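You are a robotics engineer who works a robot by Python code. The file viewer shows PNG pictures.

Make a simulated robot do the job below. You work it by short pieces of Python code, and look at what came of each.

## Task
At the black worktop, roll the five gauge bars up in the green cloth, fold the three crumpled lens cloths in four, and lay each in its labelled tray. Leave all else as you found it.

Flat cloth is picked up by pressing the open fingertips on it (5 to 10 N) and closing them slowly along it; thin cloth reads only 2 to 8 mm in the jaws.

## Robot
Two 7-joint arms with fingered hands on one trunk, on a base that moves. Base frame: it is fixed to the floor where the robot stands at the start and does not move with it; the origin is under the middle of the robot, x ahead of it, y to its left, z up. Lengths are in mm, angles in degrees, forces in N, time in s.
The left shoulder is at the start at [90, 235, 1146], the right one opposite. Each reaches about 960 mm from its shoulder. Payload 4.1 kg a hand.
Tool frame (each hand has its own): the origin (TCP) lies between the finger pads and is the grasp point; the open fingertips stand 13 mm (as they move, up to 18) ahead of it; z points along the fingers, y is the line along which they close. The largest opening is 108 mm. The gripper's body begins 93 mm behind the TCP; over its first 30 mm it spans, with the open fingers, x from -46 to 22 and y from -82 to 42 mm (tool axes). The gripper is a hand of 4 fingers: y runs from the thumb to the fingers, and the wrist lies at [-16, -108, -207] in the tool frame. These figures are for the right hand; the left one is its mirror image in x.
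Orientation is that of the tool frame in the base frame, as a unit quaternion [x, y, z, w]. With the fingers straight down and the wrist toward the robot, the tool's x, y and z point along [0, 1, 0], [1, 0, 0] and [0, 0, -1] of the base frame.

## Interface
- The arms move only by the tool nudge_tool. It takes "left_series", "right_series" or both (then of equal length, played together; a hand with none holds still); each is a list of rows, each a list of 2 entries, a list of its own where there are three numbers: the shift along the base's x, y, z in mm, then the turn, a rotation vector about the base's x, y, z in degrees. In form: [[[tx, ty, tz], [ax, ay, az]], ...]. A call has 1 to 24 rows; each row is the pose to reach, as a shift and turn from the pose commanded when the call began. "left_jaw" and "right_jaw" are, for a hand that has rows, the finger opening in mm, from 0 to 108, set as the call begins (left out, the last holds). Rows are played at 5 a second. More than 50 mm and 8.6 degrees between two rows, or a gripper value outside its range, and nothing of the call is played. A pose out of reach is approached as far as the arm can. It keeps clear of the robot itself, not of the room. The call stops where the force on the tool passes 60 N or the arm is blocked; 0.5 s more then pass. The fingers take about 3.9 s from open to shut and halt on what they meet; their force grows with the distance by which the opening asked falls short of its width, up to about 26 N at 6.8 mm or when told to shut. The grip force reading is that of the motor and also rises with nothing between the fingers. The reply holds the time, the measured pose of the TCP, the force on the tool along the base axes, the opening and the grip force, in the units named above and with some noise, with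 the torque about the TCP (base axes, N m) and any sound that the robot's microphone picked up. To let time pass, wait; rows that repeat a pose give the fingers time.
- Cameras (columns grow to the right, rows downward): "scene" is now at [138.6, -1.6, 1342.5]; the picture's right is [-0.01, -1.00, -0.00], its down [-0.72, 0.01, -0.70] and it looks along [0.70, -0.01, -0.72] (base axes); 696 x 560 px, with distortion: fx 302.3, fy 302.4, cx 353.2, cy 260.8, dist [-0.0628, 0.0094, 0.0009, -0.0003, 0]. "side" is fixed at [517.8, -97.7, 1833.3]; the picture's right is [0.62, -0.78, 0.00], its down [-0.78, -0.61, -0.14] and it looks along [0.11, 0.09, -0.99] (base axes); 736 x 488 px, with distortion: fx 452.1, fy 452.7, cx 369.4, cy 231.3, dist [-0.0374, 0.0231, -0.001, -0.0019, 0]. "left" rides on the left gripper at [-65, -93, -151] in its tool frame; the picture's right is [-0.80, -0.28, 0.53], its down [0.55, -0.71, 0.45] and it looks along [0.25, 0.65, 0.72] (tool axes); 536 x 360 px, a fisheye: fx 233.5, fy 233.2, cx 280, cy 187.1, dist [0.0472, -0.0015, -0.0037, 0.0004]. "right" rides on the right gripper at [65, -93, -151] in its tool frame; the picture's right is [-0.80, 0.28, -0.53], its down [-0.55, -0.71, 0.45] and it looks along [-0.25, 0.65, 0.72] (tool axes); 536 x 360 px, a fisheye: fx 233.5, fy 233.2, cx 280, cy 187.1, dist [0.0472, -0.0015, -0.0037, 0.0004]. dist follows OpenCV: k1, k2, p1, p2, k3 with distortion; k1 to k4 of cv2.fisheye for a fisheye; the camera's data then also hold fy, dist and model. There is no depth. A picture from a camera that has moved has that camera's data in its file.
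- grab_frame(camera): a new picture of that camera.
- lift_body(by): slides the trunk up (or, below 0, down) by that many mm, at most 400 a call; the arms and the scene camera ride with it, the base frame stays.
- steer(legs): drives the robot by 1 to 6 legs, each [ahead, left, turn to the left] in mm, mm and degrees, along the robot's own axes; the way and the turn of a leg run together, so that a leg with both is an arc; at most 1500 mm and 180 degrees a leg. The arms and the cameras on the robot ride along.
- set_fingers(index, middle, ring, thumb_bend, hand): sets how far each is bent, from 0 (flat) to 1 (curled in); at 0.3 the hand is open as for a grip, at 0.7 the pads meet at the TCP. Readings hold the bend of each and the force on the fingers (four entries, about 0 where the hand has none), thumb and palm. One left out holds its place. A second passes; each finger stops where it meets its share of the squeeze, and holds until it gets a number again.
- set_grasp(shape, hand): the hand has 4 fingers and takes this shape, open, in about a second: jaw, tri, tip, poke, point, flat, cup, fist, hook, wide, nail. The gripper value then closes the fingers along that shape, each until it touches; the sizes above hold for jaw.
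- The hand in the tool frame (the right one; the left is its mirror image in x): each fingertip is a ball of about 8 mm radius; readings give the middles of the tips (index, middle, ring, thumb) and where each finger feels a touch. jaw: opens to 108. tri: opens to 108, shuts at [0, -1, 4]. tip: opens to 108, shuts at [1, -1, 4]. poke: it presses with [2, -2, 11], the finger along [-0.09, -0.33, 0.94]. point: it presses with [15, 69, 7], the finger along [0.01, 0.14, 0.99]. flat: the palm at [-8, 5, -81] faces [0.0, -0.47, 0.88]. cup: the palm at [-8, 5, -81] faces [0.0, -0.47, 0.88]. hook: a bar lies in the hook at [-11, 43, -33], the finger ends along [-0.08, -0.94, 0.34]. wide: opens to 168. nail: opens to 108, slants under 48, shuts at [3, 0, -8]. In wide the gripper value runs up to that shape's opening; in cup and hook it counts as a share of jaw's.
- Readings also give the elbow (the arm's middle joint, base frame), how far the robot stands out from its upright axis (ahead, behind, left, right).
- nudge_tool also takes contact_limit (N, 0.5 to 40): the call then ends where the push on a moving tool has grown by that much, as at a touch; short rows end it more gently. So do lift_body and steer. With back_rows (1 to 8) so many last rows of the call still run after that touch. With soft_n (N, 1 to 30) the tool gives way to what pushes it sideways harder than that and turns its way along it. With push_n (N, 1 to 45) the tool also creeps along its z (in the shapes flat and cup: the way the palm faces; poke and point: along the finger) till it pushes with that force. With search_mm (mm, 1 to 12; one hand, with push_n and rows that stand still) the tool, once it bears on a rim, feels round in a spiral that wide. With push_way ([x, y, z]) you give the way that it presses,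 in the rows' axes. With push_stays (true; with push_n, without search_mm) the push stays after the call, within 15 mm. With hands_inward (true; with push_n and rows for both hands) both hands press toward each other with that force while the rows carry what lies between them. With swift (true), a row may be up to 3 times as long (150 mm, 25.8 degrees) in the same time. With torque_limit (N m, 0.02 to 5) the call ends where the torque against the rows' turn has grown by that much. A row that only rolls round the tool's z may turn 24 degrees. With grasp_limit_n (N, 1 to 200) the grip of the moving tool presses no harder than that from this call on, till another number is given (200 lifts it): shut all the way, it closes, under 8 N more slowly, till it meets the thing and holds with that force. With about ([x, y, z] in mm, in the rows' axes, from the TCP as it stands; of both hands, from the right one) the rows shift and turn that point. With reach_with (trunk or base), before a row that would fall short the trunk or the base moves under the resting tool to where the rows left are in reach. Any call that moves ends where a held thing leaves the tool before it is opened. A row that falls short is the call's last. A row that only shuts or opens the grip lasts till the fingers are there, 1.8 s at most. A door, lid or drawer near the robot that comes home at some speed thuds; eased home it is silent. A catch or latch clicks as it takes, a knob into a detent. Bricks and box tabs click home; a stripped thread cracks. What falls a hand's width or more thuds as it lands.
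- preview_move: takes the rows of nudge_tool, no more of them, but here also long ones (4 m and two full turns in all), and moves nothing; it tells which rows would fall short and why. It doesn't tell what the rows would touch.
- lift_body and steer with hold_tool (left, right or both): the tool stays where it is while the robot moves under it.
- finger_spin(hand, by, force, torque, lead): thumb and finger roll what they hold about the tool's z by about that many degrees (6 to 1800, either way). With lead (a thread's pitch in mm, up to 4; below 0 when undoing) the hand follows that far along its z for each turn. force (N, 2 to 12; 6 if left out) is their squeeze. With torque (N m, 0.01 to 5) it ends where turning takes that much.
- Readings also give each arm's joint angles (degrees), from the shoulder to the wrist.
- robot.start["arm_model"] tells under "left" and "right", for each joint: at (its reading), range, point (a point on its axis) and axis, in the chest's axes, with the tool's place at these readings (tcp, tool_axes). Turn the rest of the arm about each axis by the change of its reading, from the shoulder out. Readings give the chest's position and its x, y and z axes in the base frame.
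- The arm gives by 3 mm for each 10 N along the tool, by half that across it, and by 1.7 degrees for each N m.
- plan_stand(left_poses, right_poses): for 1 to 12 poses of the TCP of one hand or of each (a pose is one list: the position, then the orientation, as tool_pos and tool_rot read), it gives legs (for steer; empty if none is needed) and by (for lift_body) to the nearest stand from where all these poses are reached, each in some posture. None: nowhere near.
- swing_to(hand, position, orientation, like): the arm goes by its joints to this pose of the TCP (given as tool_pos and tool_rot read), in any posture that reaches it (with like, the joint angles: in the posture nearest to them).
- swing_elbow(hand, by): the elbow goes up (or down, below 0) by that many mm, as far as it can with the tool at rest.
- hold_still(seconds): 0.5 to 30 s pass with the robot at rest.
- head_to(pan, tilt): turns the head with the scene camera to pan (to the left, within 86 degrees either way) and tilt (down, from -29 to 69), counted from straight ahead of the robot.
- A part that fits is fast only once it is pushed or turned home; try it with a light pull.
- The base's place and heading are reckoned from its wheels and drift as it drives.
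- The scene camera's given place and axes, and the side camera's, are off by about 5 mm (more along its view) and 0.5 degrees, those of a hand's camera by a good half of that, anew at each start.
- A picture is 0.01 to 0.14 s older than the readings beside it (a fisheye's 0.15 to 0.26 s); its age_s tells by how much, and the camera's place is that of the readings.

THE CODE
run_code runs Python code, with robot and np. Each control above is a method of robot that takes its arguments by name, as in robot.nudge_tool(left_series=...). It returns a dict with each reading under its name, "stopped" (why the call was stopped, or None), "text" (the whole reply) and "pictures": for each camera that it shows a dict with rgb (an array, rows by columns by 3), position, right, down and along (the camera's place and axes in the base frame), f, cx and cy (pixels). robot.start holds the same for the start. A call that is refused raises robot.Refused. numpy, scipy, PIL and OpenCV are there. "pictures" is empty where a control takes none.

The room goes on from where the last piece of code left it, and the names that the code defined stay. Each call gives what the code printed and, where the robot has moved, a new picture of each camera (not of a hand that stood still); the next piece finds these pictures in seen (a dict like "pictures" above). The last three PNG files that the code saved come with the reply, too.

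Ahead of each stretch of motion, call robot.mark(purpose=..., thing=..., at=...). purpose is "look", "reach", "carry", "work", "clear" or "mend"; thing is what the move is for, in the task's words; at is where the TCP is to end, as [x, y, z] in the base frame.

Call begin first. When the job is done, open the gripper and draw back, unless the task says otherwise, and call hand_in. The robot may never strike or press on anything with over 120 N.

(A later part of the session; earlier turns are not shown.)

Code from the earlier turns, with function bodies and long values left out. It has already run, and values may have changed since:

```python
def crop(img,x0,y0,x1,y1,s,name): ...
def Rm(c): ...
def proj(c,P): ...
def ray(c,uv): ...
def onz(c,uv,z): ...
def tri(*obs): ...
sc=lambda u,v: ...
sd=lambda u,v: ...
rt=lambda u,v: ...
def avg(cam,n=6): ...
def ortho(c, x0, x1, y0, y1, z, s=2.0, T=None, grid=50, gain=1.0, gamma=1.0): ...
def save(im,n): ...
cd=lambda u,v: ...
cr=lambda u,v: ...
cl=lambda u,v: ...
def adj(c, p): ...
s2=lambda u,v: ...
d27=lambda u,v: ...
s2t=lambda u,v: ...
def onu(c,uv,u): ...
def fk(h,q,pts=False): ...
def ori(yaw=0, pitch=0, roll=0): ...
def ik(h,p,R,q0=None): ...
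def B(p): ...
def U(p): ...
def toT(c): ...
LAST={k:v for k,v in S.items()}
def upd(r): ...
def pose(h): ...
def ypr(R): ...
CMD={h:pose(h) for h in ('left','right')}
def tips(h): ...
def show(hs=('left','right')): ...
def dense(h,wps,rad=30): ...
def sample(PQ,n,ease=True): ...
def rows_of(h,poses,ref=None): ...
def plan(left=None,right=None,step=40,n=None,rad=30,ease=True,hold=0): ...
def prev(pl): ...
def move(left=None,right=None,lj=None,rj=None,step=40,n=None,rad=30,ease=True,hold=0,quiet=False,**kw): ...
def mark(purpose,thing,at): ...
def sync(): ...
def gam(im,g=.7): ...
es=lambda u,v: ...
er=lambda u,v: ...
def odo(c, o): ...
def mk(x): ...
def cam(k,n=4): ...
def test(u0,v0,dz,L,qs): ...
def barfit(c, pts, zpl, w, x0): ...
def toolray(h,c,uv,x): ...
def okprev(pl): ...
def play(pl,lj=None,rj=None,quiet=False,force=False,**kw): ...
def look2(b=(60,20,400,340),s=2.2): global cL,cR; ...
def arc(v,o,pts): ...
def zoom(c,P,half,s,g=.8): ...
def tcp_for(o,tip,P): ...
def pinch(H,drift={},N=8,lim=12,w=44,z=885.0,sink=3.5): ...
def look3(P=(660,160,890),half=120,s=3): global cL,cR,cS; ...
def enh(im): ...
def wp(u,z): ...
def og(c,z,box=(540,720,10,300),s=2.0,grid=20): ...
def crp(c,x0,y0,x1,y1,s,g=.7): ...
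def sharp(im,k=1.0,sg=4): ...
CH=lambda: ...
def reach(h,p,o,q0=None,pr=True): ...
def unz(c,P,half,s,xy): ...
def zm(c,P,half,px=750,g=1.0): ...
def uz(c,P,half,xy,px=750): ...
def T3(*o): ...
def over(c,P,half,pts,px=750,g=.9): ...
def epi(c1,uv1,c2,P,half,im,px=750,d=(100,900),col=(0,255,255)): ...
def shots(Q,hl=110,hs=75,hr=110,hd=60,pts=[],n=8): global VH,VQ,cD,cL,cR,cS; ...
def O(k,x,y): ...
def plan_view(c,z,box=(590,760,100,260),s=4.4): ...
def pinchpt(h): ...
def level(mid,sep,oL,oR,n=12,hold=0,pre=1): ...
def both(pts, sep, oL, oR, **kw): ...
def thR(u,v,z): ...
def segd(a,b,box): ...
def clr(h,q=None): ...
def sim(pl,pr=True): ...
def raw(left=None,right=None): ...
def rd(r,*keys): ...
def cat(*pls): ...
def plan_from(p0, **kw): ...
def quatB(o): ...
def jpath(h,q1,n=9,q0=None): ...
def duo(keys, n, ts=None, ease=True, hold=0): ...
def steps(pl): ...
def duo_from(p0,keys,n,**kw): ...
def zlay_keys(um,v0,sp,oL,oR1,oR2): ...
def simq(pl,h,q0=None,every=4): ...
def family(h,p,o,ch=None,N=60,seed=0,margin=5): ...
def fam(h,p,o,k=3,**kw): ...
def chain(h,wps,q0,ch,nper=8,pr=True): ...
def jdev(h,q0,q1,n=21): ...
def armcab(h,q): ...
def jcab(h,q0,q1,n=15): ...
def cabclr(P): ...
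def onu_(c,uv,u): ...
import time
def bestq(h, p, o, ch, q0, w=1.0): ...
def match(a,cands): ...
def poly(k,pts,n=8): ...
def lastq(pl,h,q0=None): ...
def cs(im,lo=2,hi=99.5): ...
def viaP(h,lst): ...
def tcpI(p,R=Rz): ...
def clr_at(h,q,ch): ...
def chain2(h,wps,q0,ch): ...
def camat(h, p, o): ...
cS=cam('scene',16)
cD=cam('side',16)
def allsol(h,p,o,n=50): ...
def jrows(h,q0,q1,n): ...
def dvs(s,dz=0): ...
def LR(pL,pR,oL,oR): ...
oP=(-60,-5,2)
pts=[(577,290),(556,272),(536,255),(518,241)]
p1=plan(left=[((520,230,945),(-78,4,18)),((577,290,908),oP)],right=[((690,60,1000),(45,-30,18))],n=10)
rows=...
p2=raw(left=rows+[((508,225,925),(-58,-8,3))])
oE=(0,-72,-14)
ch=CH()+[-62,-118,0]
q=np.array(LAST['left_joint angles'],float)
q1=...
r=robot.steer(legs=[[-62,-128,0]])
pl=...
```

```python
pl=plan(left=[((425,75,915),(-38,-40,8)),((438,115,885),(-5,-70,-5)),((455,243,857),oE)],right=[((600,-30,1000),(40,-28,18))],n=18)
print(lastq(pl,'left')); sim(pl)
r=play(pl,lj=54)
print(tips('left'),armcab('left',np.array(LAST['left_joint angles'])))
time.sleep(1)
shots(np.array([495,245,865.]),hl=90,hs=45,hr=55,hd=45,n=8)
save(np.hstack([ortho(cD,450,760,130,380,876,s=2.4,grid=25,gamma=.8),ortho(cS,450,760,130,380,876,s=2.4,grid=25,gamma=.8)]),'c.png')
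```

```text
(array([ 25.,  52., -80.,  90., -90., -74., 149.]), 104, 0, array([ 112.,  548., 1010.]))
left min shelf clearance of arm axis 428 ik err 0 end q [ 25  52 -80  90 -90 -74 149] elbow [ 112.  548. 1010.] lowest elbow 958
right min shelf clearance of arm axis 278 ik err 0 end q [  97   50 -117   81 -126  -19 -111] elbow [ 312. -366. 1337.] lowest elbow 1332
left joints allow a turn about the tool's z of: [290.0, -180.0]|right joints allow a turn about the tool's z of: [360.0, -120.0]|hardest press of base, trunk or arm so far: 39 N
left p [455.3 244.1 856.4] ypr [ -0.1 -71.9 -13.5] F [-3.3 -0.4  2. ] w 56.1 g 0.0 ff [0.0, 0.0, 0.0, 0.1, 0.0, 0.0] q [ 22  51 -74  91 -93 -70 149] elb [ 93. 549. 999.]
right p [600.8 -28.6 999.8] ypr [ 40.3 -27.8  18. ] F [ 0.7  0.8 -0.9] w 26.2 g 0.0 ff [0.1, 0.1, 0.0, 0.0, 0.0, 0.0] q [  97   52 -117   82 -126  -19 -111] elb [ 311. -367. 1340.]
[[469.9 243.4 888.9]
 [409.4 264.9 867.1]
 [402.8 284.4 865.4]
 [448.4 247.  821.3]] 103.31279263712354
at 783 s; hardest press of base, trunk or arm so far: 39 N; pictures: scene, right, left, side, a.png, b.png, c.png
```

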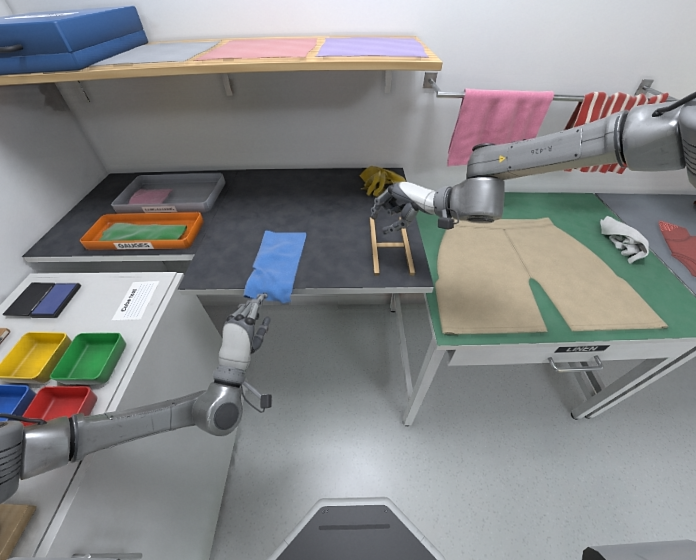

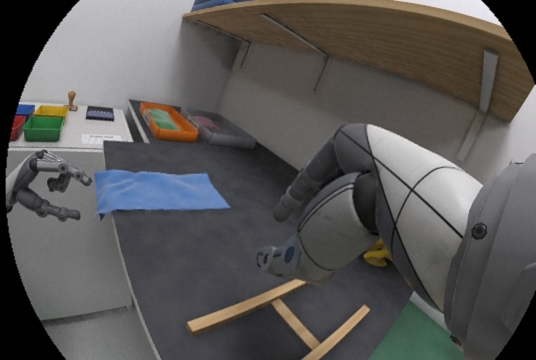

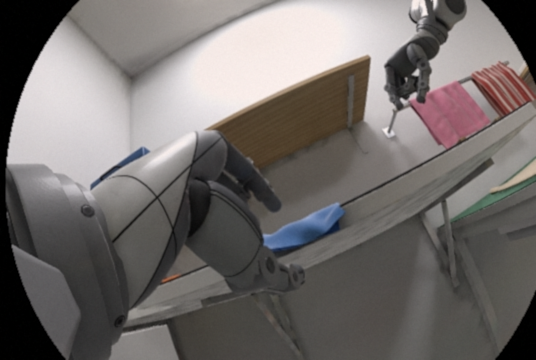

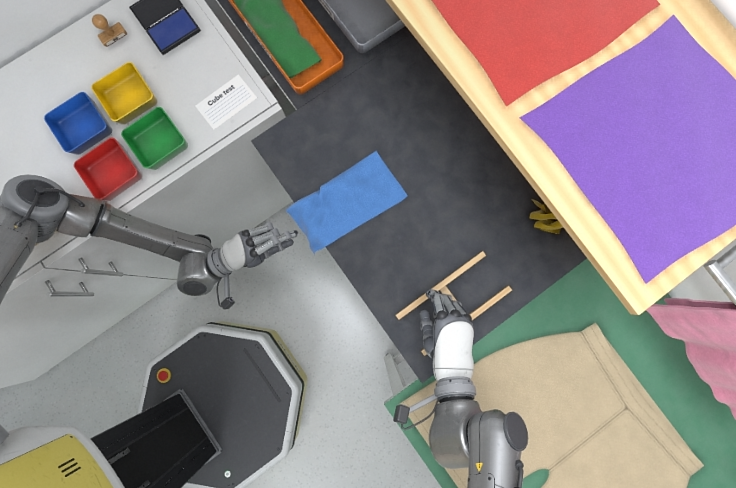

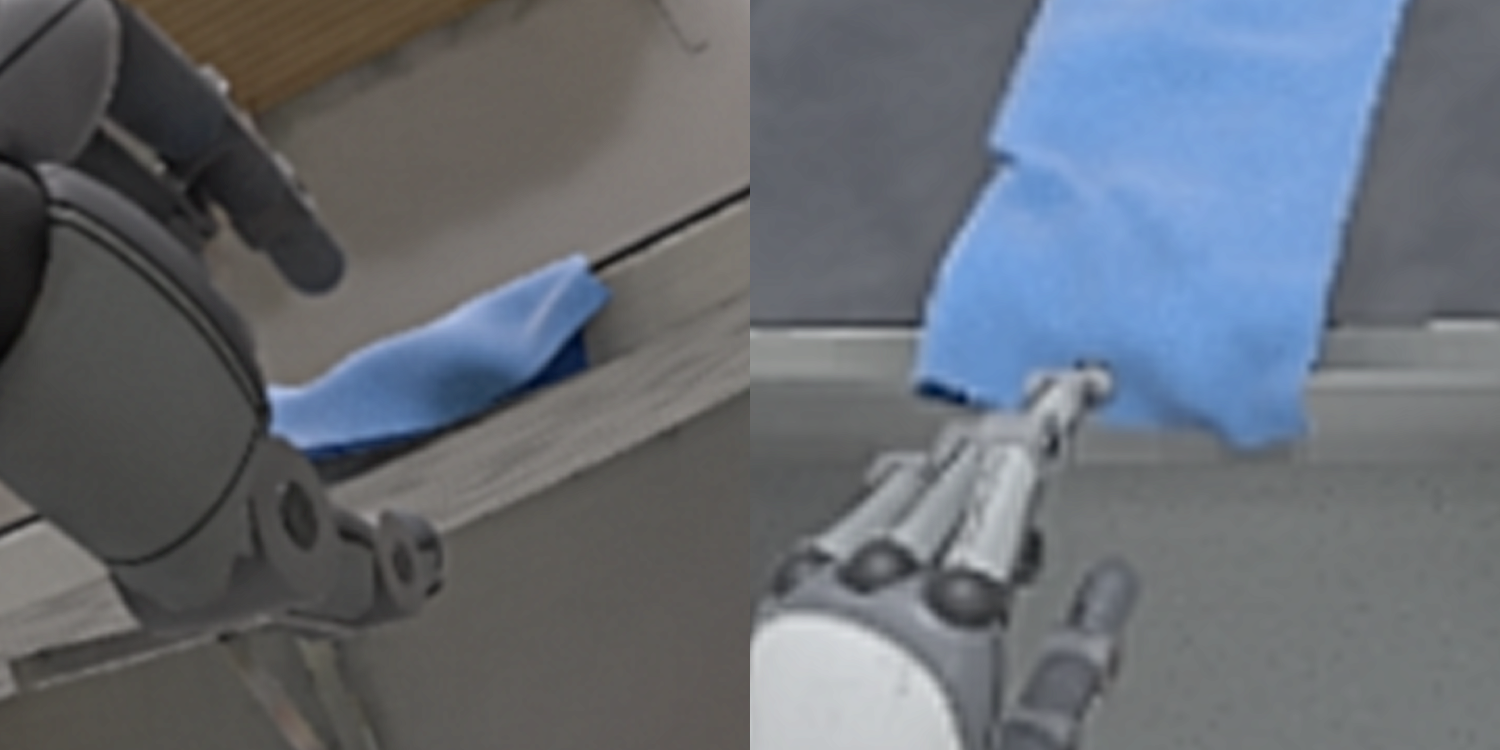

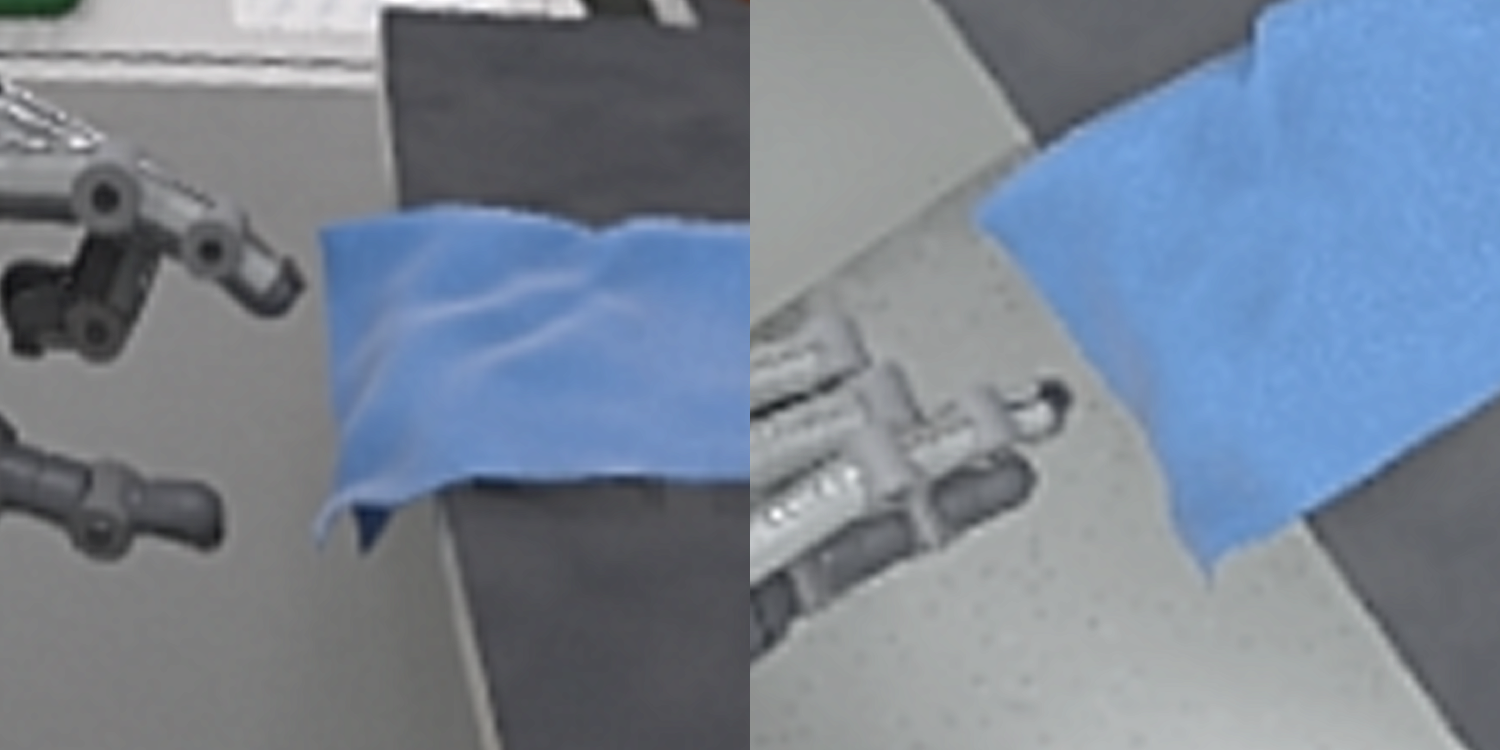

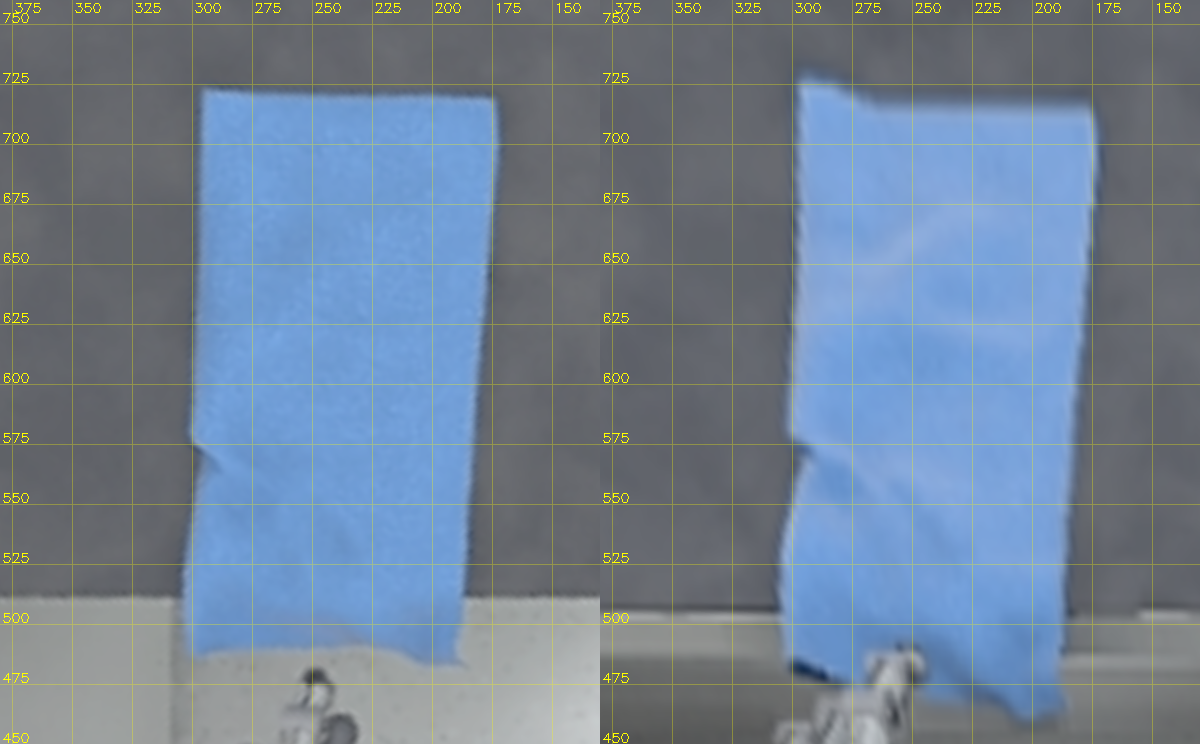

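```python
pl=plan(left=[((503,244,857),oE)],n=4)
r=play(pl,quiet=True)
mark('work','blue lens cloth',(495,244,879))
pl=raw(left=[((503-8*min(i/9,1),244,857+22*min(i/9,1)),oE) for i in range(1,12)])
r=play(pl,lj=0,grasp_limit_n=12)
print(tips('left'))
shots(np.array([495,245,875.]),hl=70,hs=40,hr=45,hd=40,n=8)
```

```text
left joints allow a turn about the tool's z of: [300.0, -180.0]|hardest press of base, trunk or arm so far: 39 N
left p [495.  244.5 878.8] ypr [ -0.1 -71.9 -13.5] F [-2.2  2.3  1.2] w 0.0 g 0.1 ff [0.0, 0.1, 0.0, 0.0, 0.0, 0.0] q [ 25  51 -72  90 -90 -66 149] elb [ 111.  546. 1008.]
[[500.9 241.  881.3]
 [449.1 265.3 889.5]
 [442.6 284.8 887.8]
 [495.5 243.8 866.2]]
at 787 s; hardest press of base, trunk or arm so far: 39 N; pictures: scene, left, side, a.png, b.png
```

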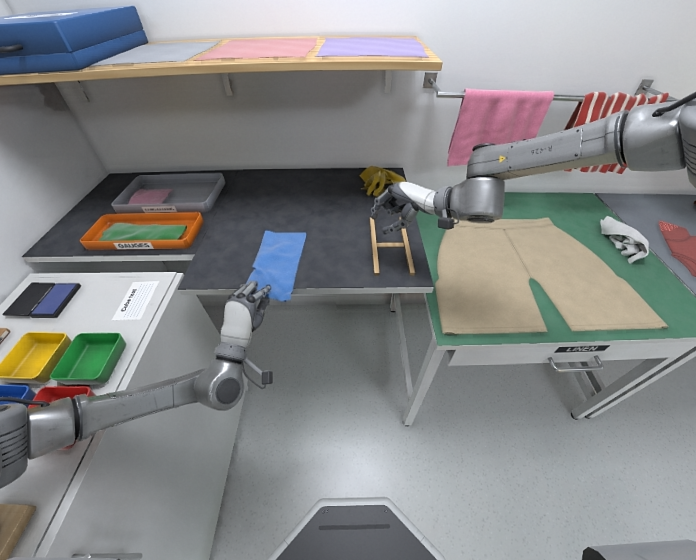

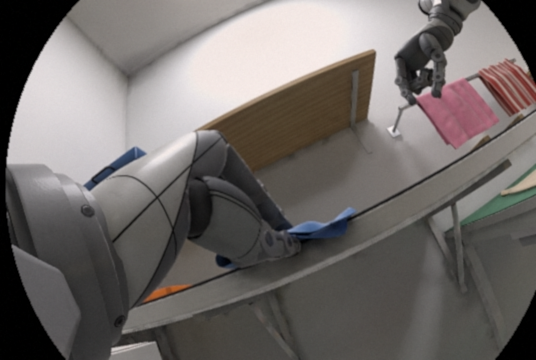

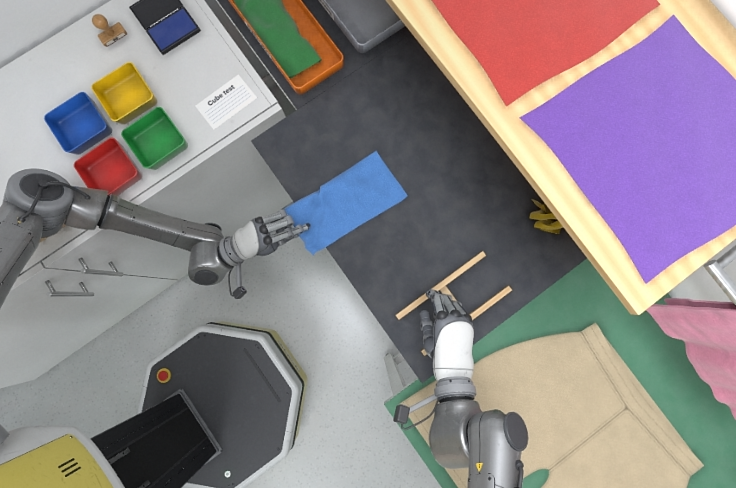

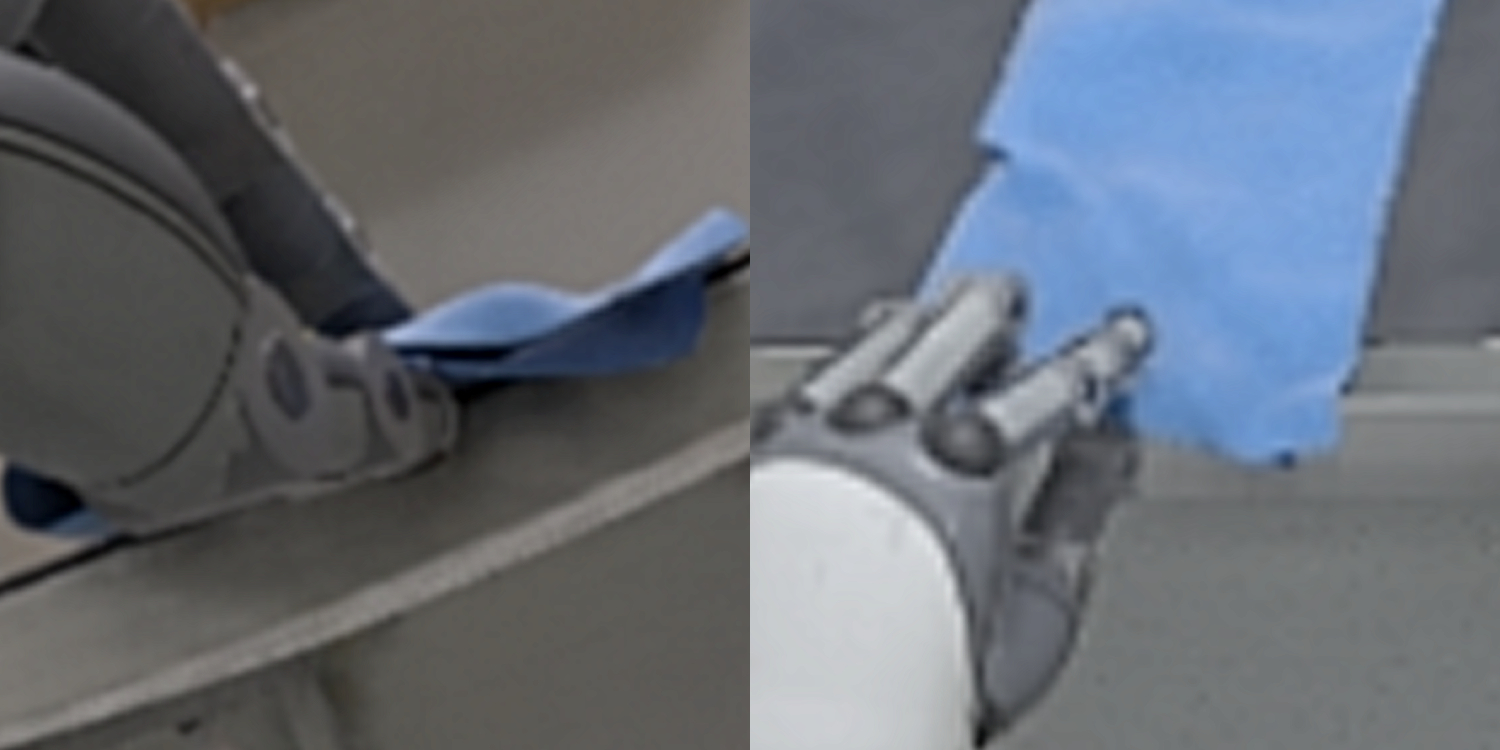

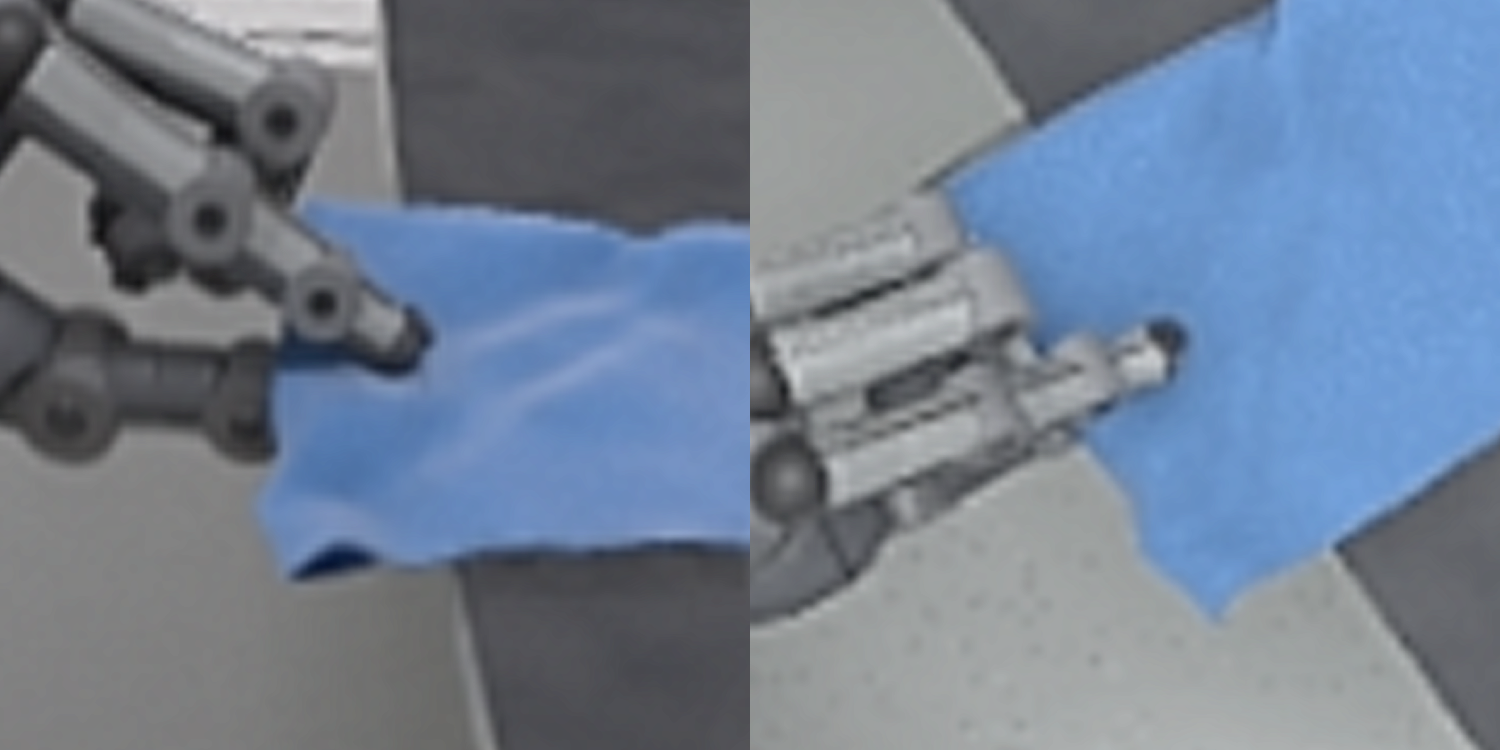

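```python
r=play(raw(left=[CMD['left']]*3),lj=0,grasp_limit_n=12)
assert LAST['left_grip force']>8 if 'left_grip force' in LAST else True
v0=245
pl=plan(left=[((498,v0,895),(0,-57,-12)),((506,v0,922),(0,-34,-9)),((503,v0,958),(0,-14,-6)),((474,v0+1,987),(0,-7,-4)),((440,v0+2,998),(0,-6,-4))],n=18,rad=15)
print(lastq(pl,'left')); steps(pl)
print([k for k in LAST if 'grip' in k])
```

```text
left joints allow a turn about the tool's z of: [300.0, -180.0]|hardest press of base, trunk or arm so far: 39 N
left p [495.1 244.6 878.8] ypr [ -0.1 -71.9 -13.5] F [-2.1  2.4  1. ] w 0.0 g 12.0 ff [0.1, 0.0, 0.0, 0.0, 0.0, 0.1] q [ 25  51 -72  90 -90 -66 149] elb [ 111.  546. 1008.]
(array([ 61.,  73., -78., 140.,  28., -72.,  95.]), 113, 0, array([ 188.,  594., 1226.]))
left max step 25 deg 4.5
['left_grip_width', 'left_gripper_force', 'right_grip_width', 'right_gripper_force']
at 789 s; hardest press of base, trunk or arm so far: 39 N; pictures: scene, side
```

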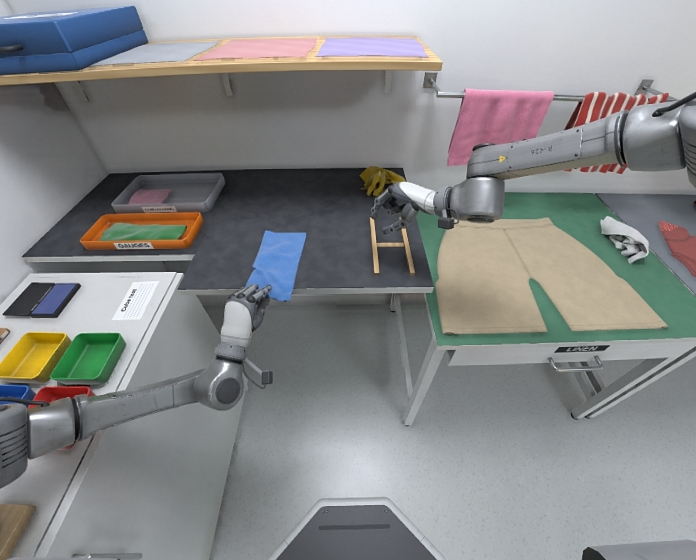

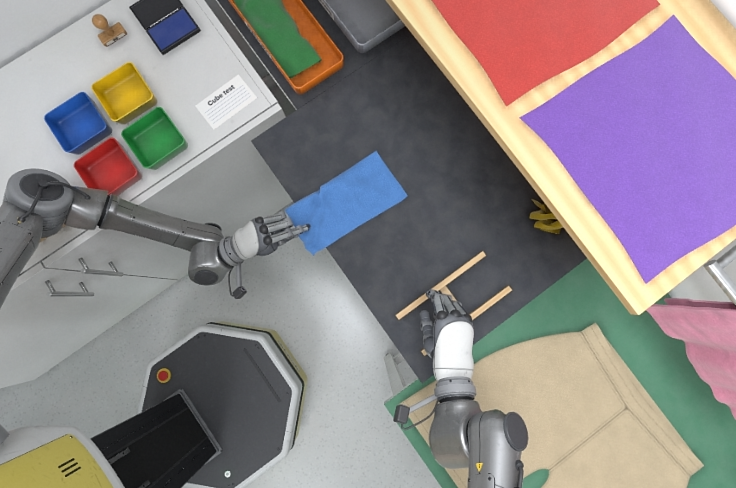

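```python
mark('work','blue lens cloth',(440,247,998))
r=play(pl)
time.sleep(1.5)
shots(np.array([520,245,920.]),hl=130,hs=70,hr=90,hd=70,n=8)
save(np.hstack([ortho(cD,420,730,130,380,876,s=2.4,grid=25,gamma=.8),ortho(cS,420,730,130,380,876,s=2.4,grid=25,gamma=.8)]),'c.png')
```

```text
left joints allow a turn about the tool's z of: [60.0, -80.0]|hardest press of base, trunk or arm so far: 39 N
left p [440.5 247.5 998.1] ypr [ 0.  -6.3 -4. ] F [-0.5  4.   0.7] w 0.0 g 12.3 ff [0.0, 0.0, 0.0, 0.0, 0.1, 0.0] q [ 59  72 -76 141  28 -73  94] elb [ 183.  595. 1219.]
at 793 s; hardest press of base, trunk or arm so far: 39 N; pictures: scene, left, side, a.png, b.png, c.png
```

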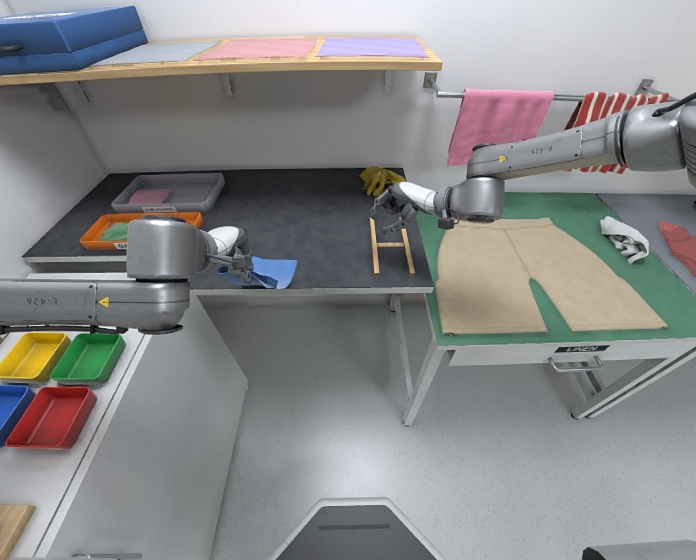

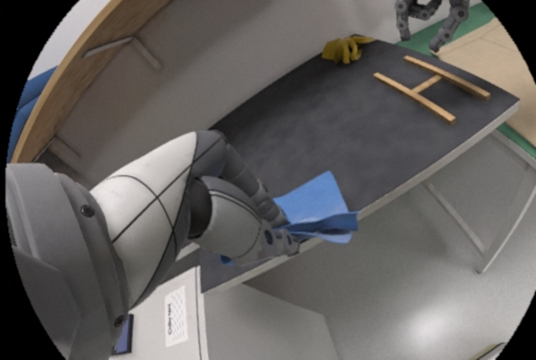

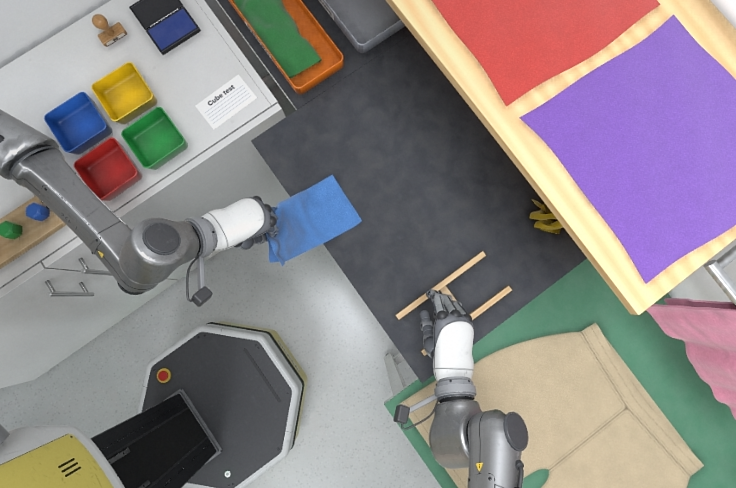

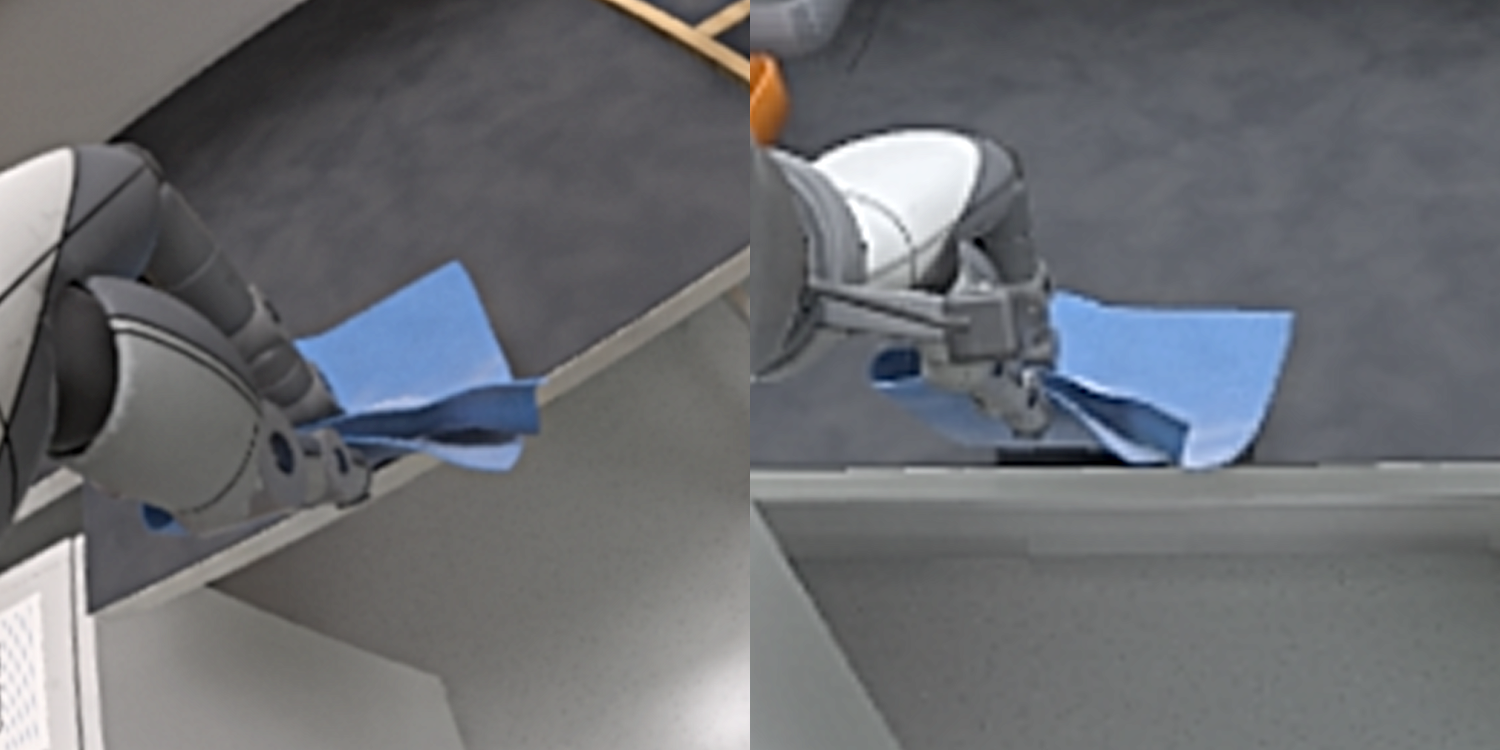

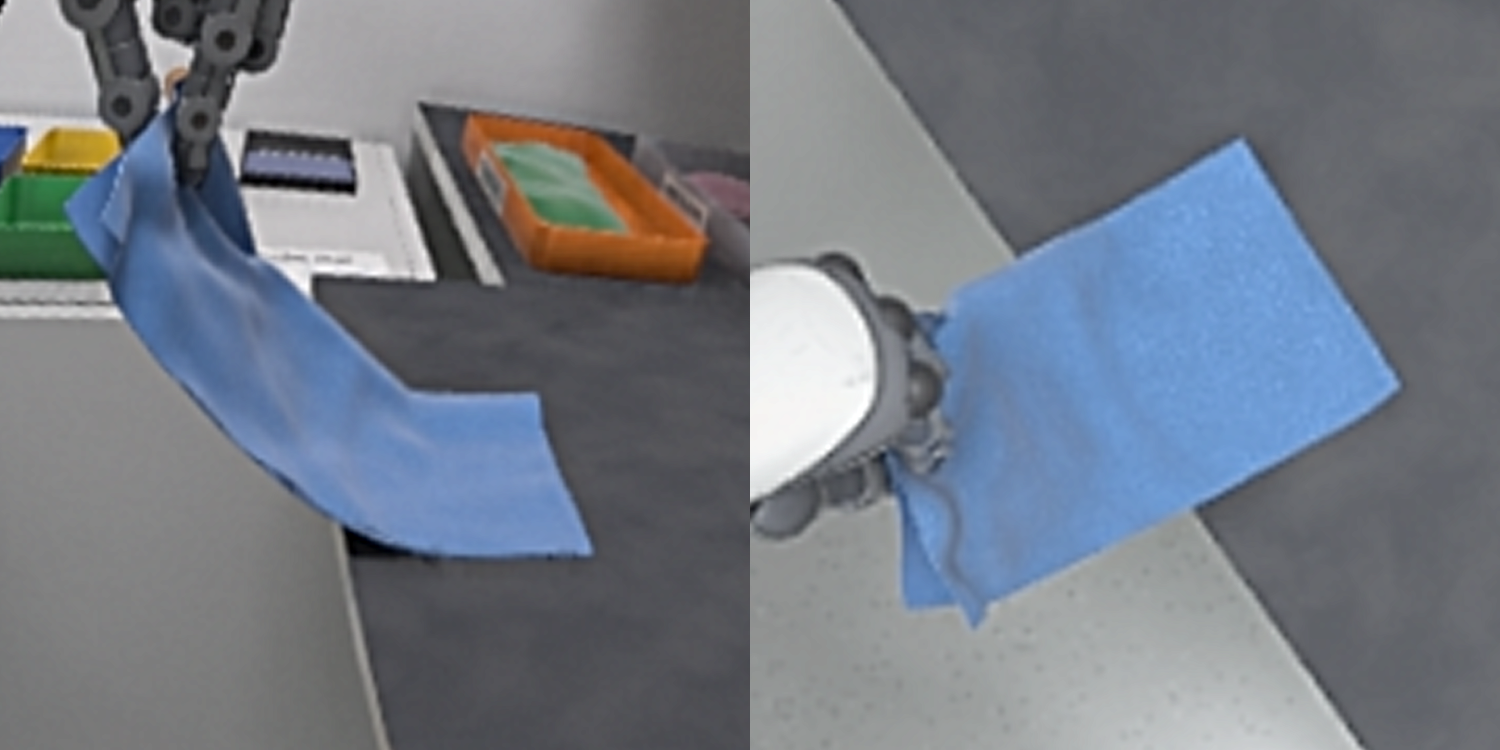

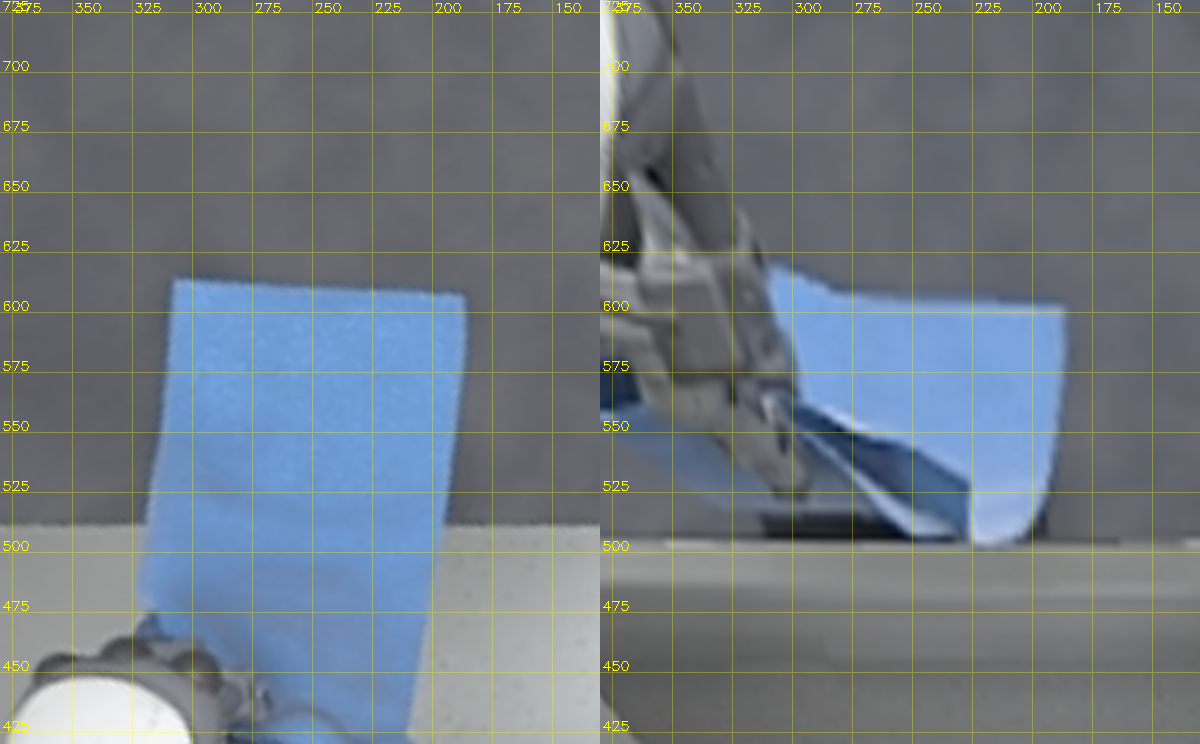

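```python
v0=246
p1=raw(left=[((438,247,1002),(0,-6,-4)),((437,247,1005),(0,-6,-4)),((441,247,1004),(0,-6,-4))])
p2=plan_from(p1,left=[((480,v0,992),(0,-2,-4)),((510,v0,976),(0,3,-4)),((532,v0,961),(0,8,-4)),((552,v0,945),(-1,13,-4)),((567,v0,924),(-2,17,-4)),((577,v0,905),(-2,19,-4))],n=13,rad=12)
pl=cat(p1,p2); print(lastq(pl,'left'))
mark('work','blue lens cloth',(577,v0,894))
r=play(pl)
time.sleep(1.5)
shots(np.array([550,245,890.]),hl=110,hs=60,hr=70,hd=55,n=8)
save(np.hstack([ortho(cD,440,660,150,350,878,s=3.4,grid=25,gamma=.8),ortho(cS,440,660,150,350,878,s=3.4,grid=25,gamma=.8)]),'c.png')
```

```text
(array([ 61.,  50., -66.,  95.,  63., -72.,  58.]), 264, 0, array([ 277.,  494., 1156.]))
left joints allow a turn about the tool's z of: [100.0, -110.0]|hardest press of base, trunk or arm so far: 39 N
left p [577.2 247.  904.8] ypr [-2.  18.8 -3.8] F [-0.9  3.8  1.6] w 0.0 g 11.9 ff [0.0, 0.0, 0.0, 0.1, 0.0, 0.0] q [ 69  53 -78  96  68 -64  62] elb [ 281.  498. 1201.]
at 797 s; hardest press of base, trunk or arm so far: 39 N; pictures: scene, left, side, a.png, b.png, c.png
```

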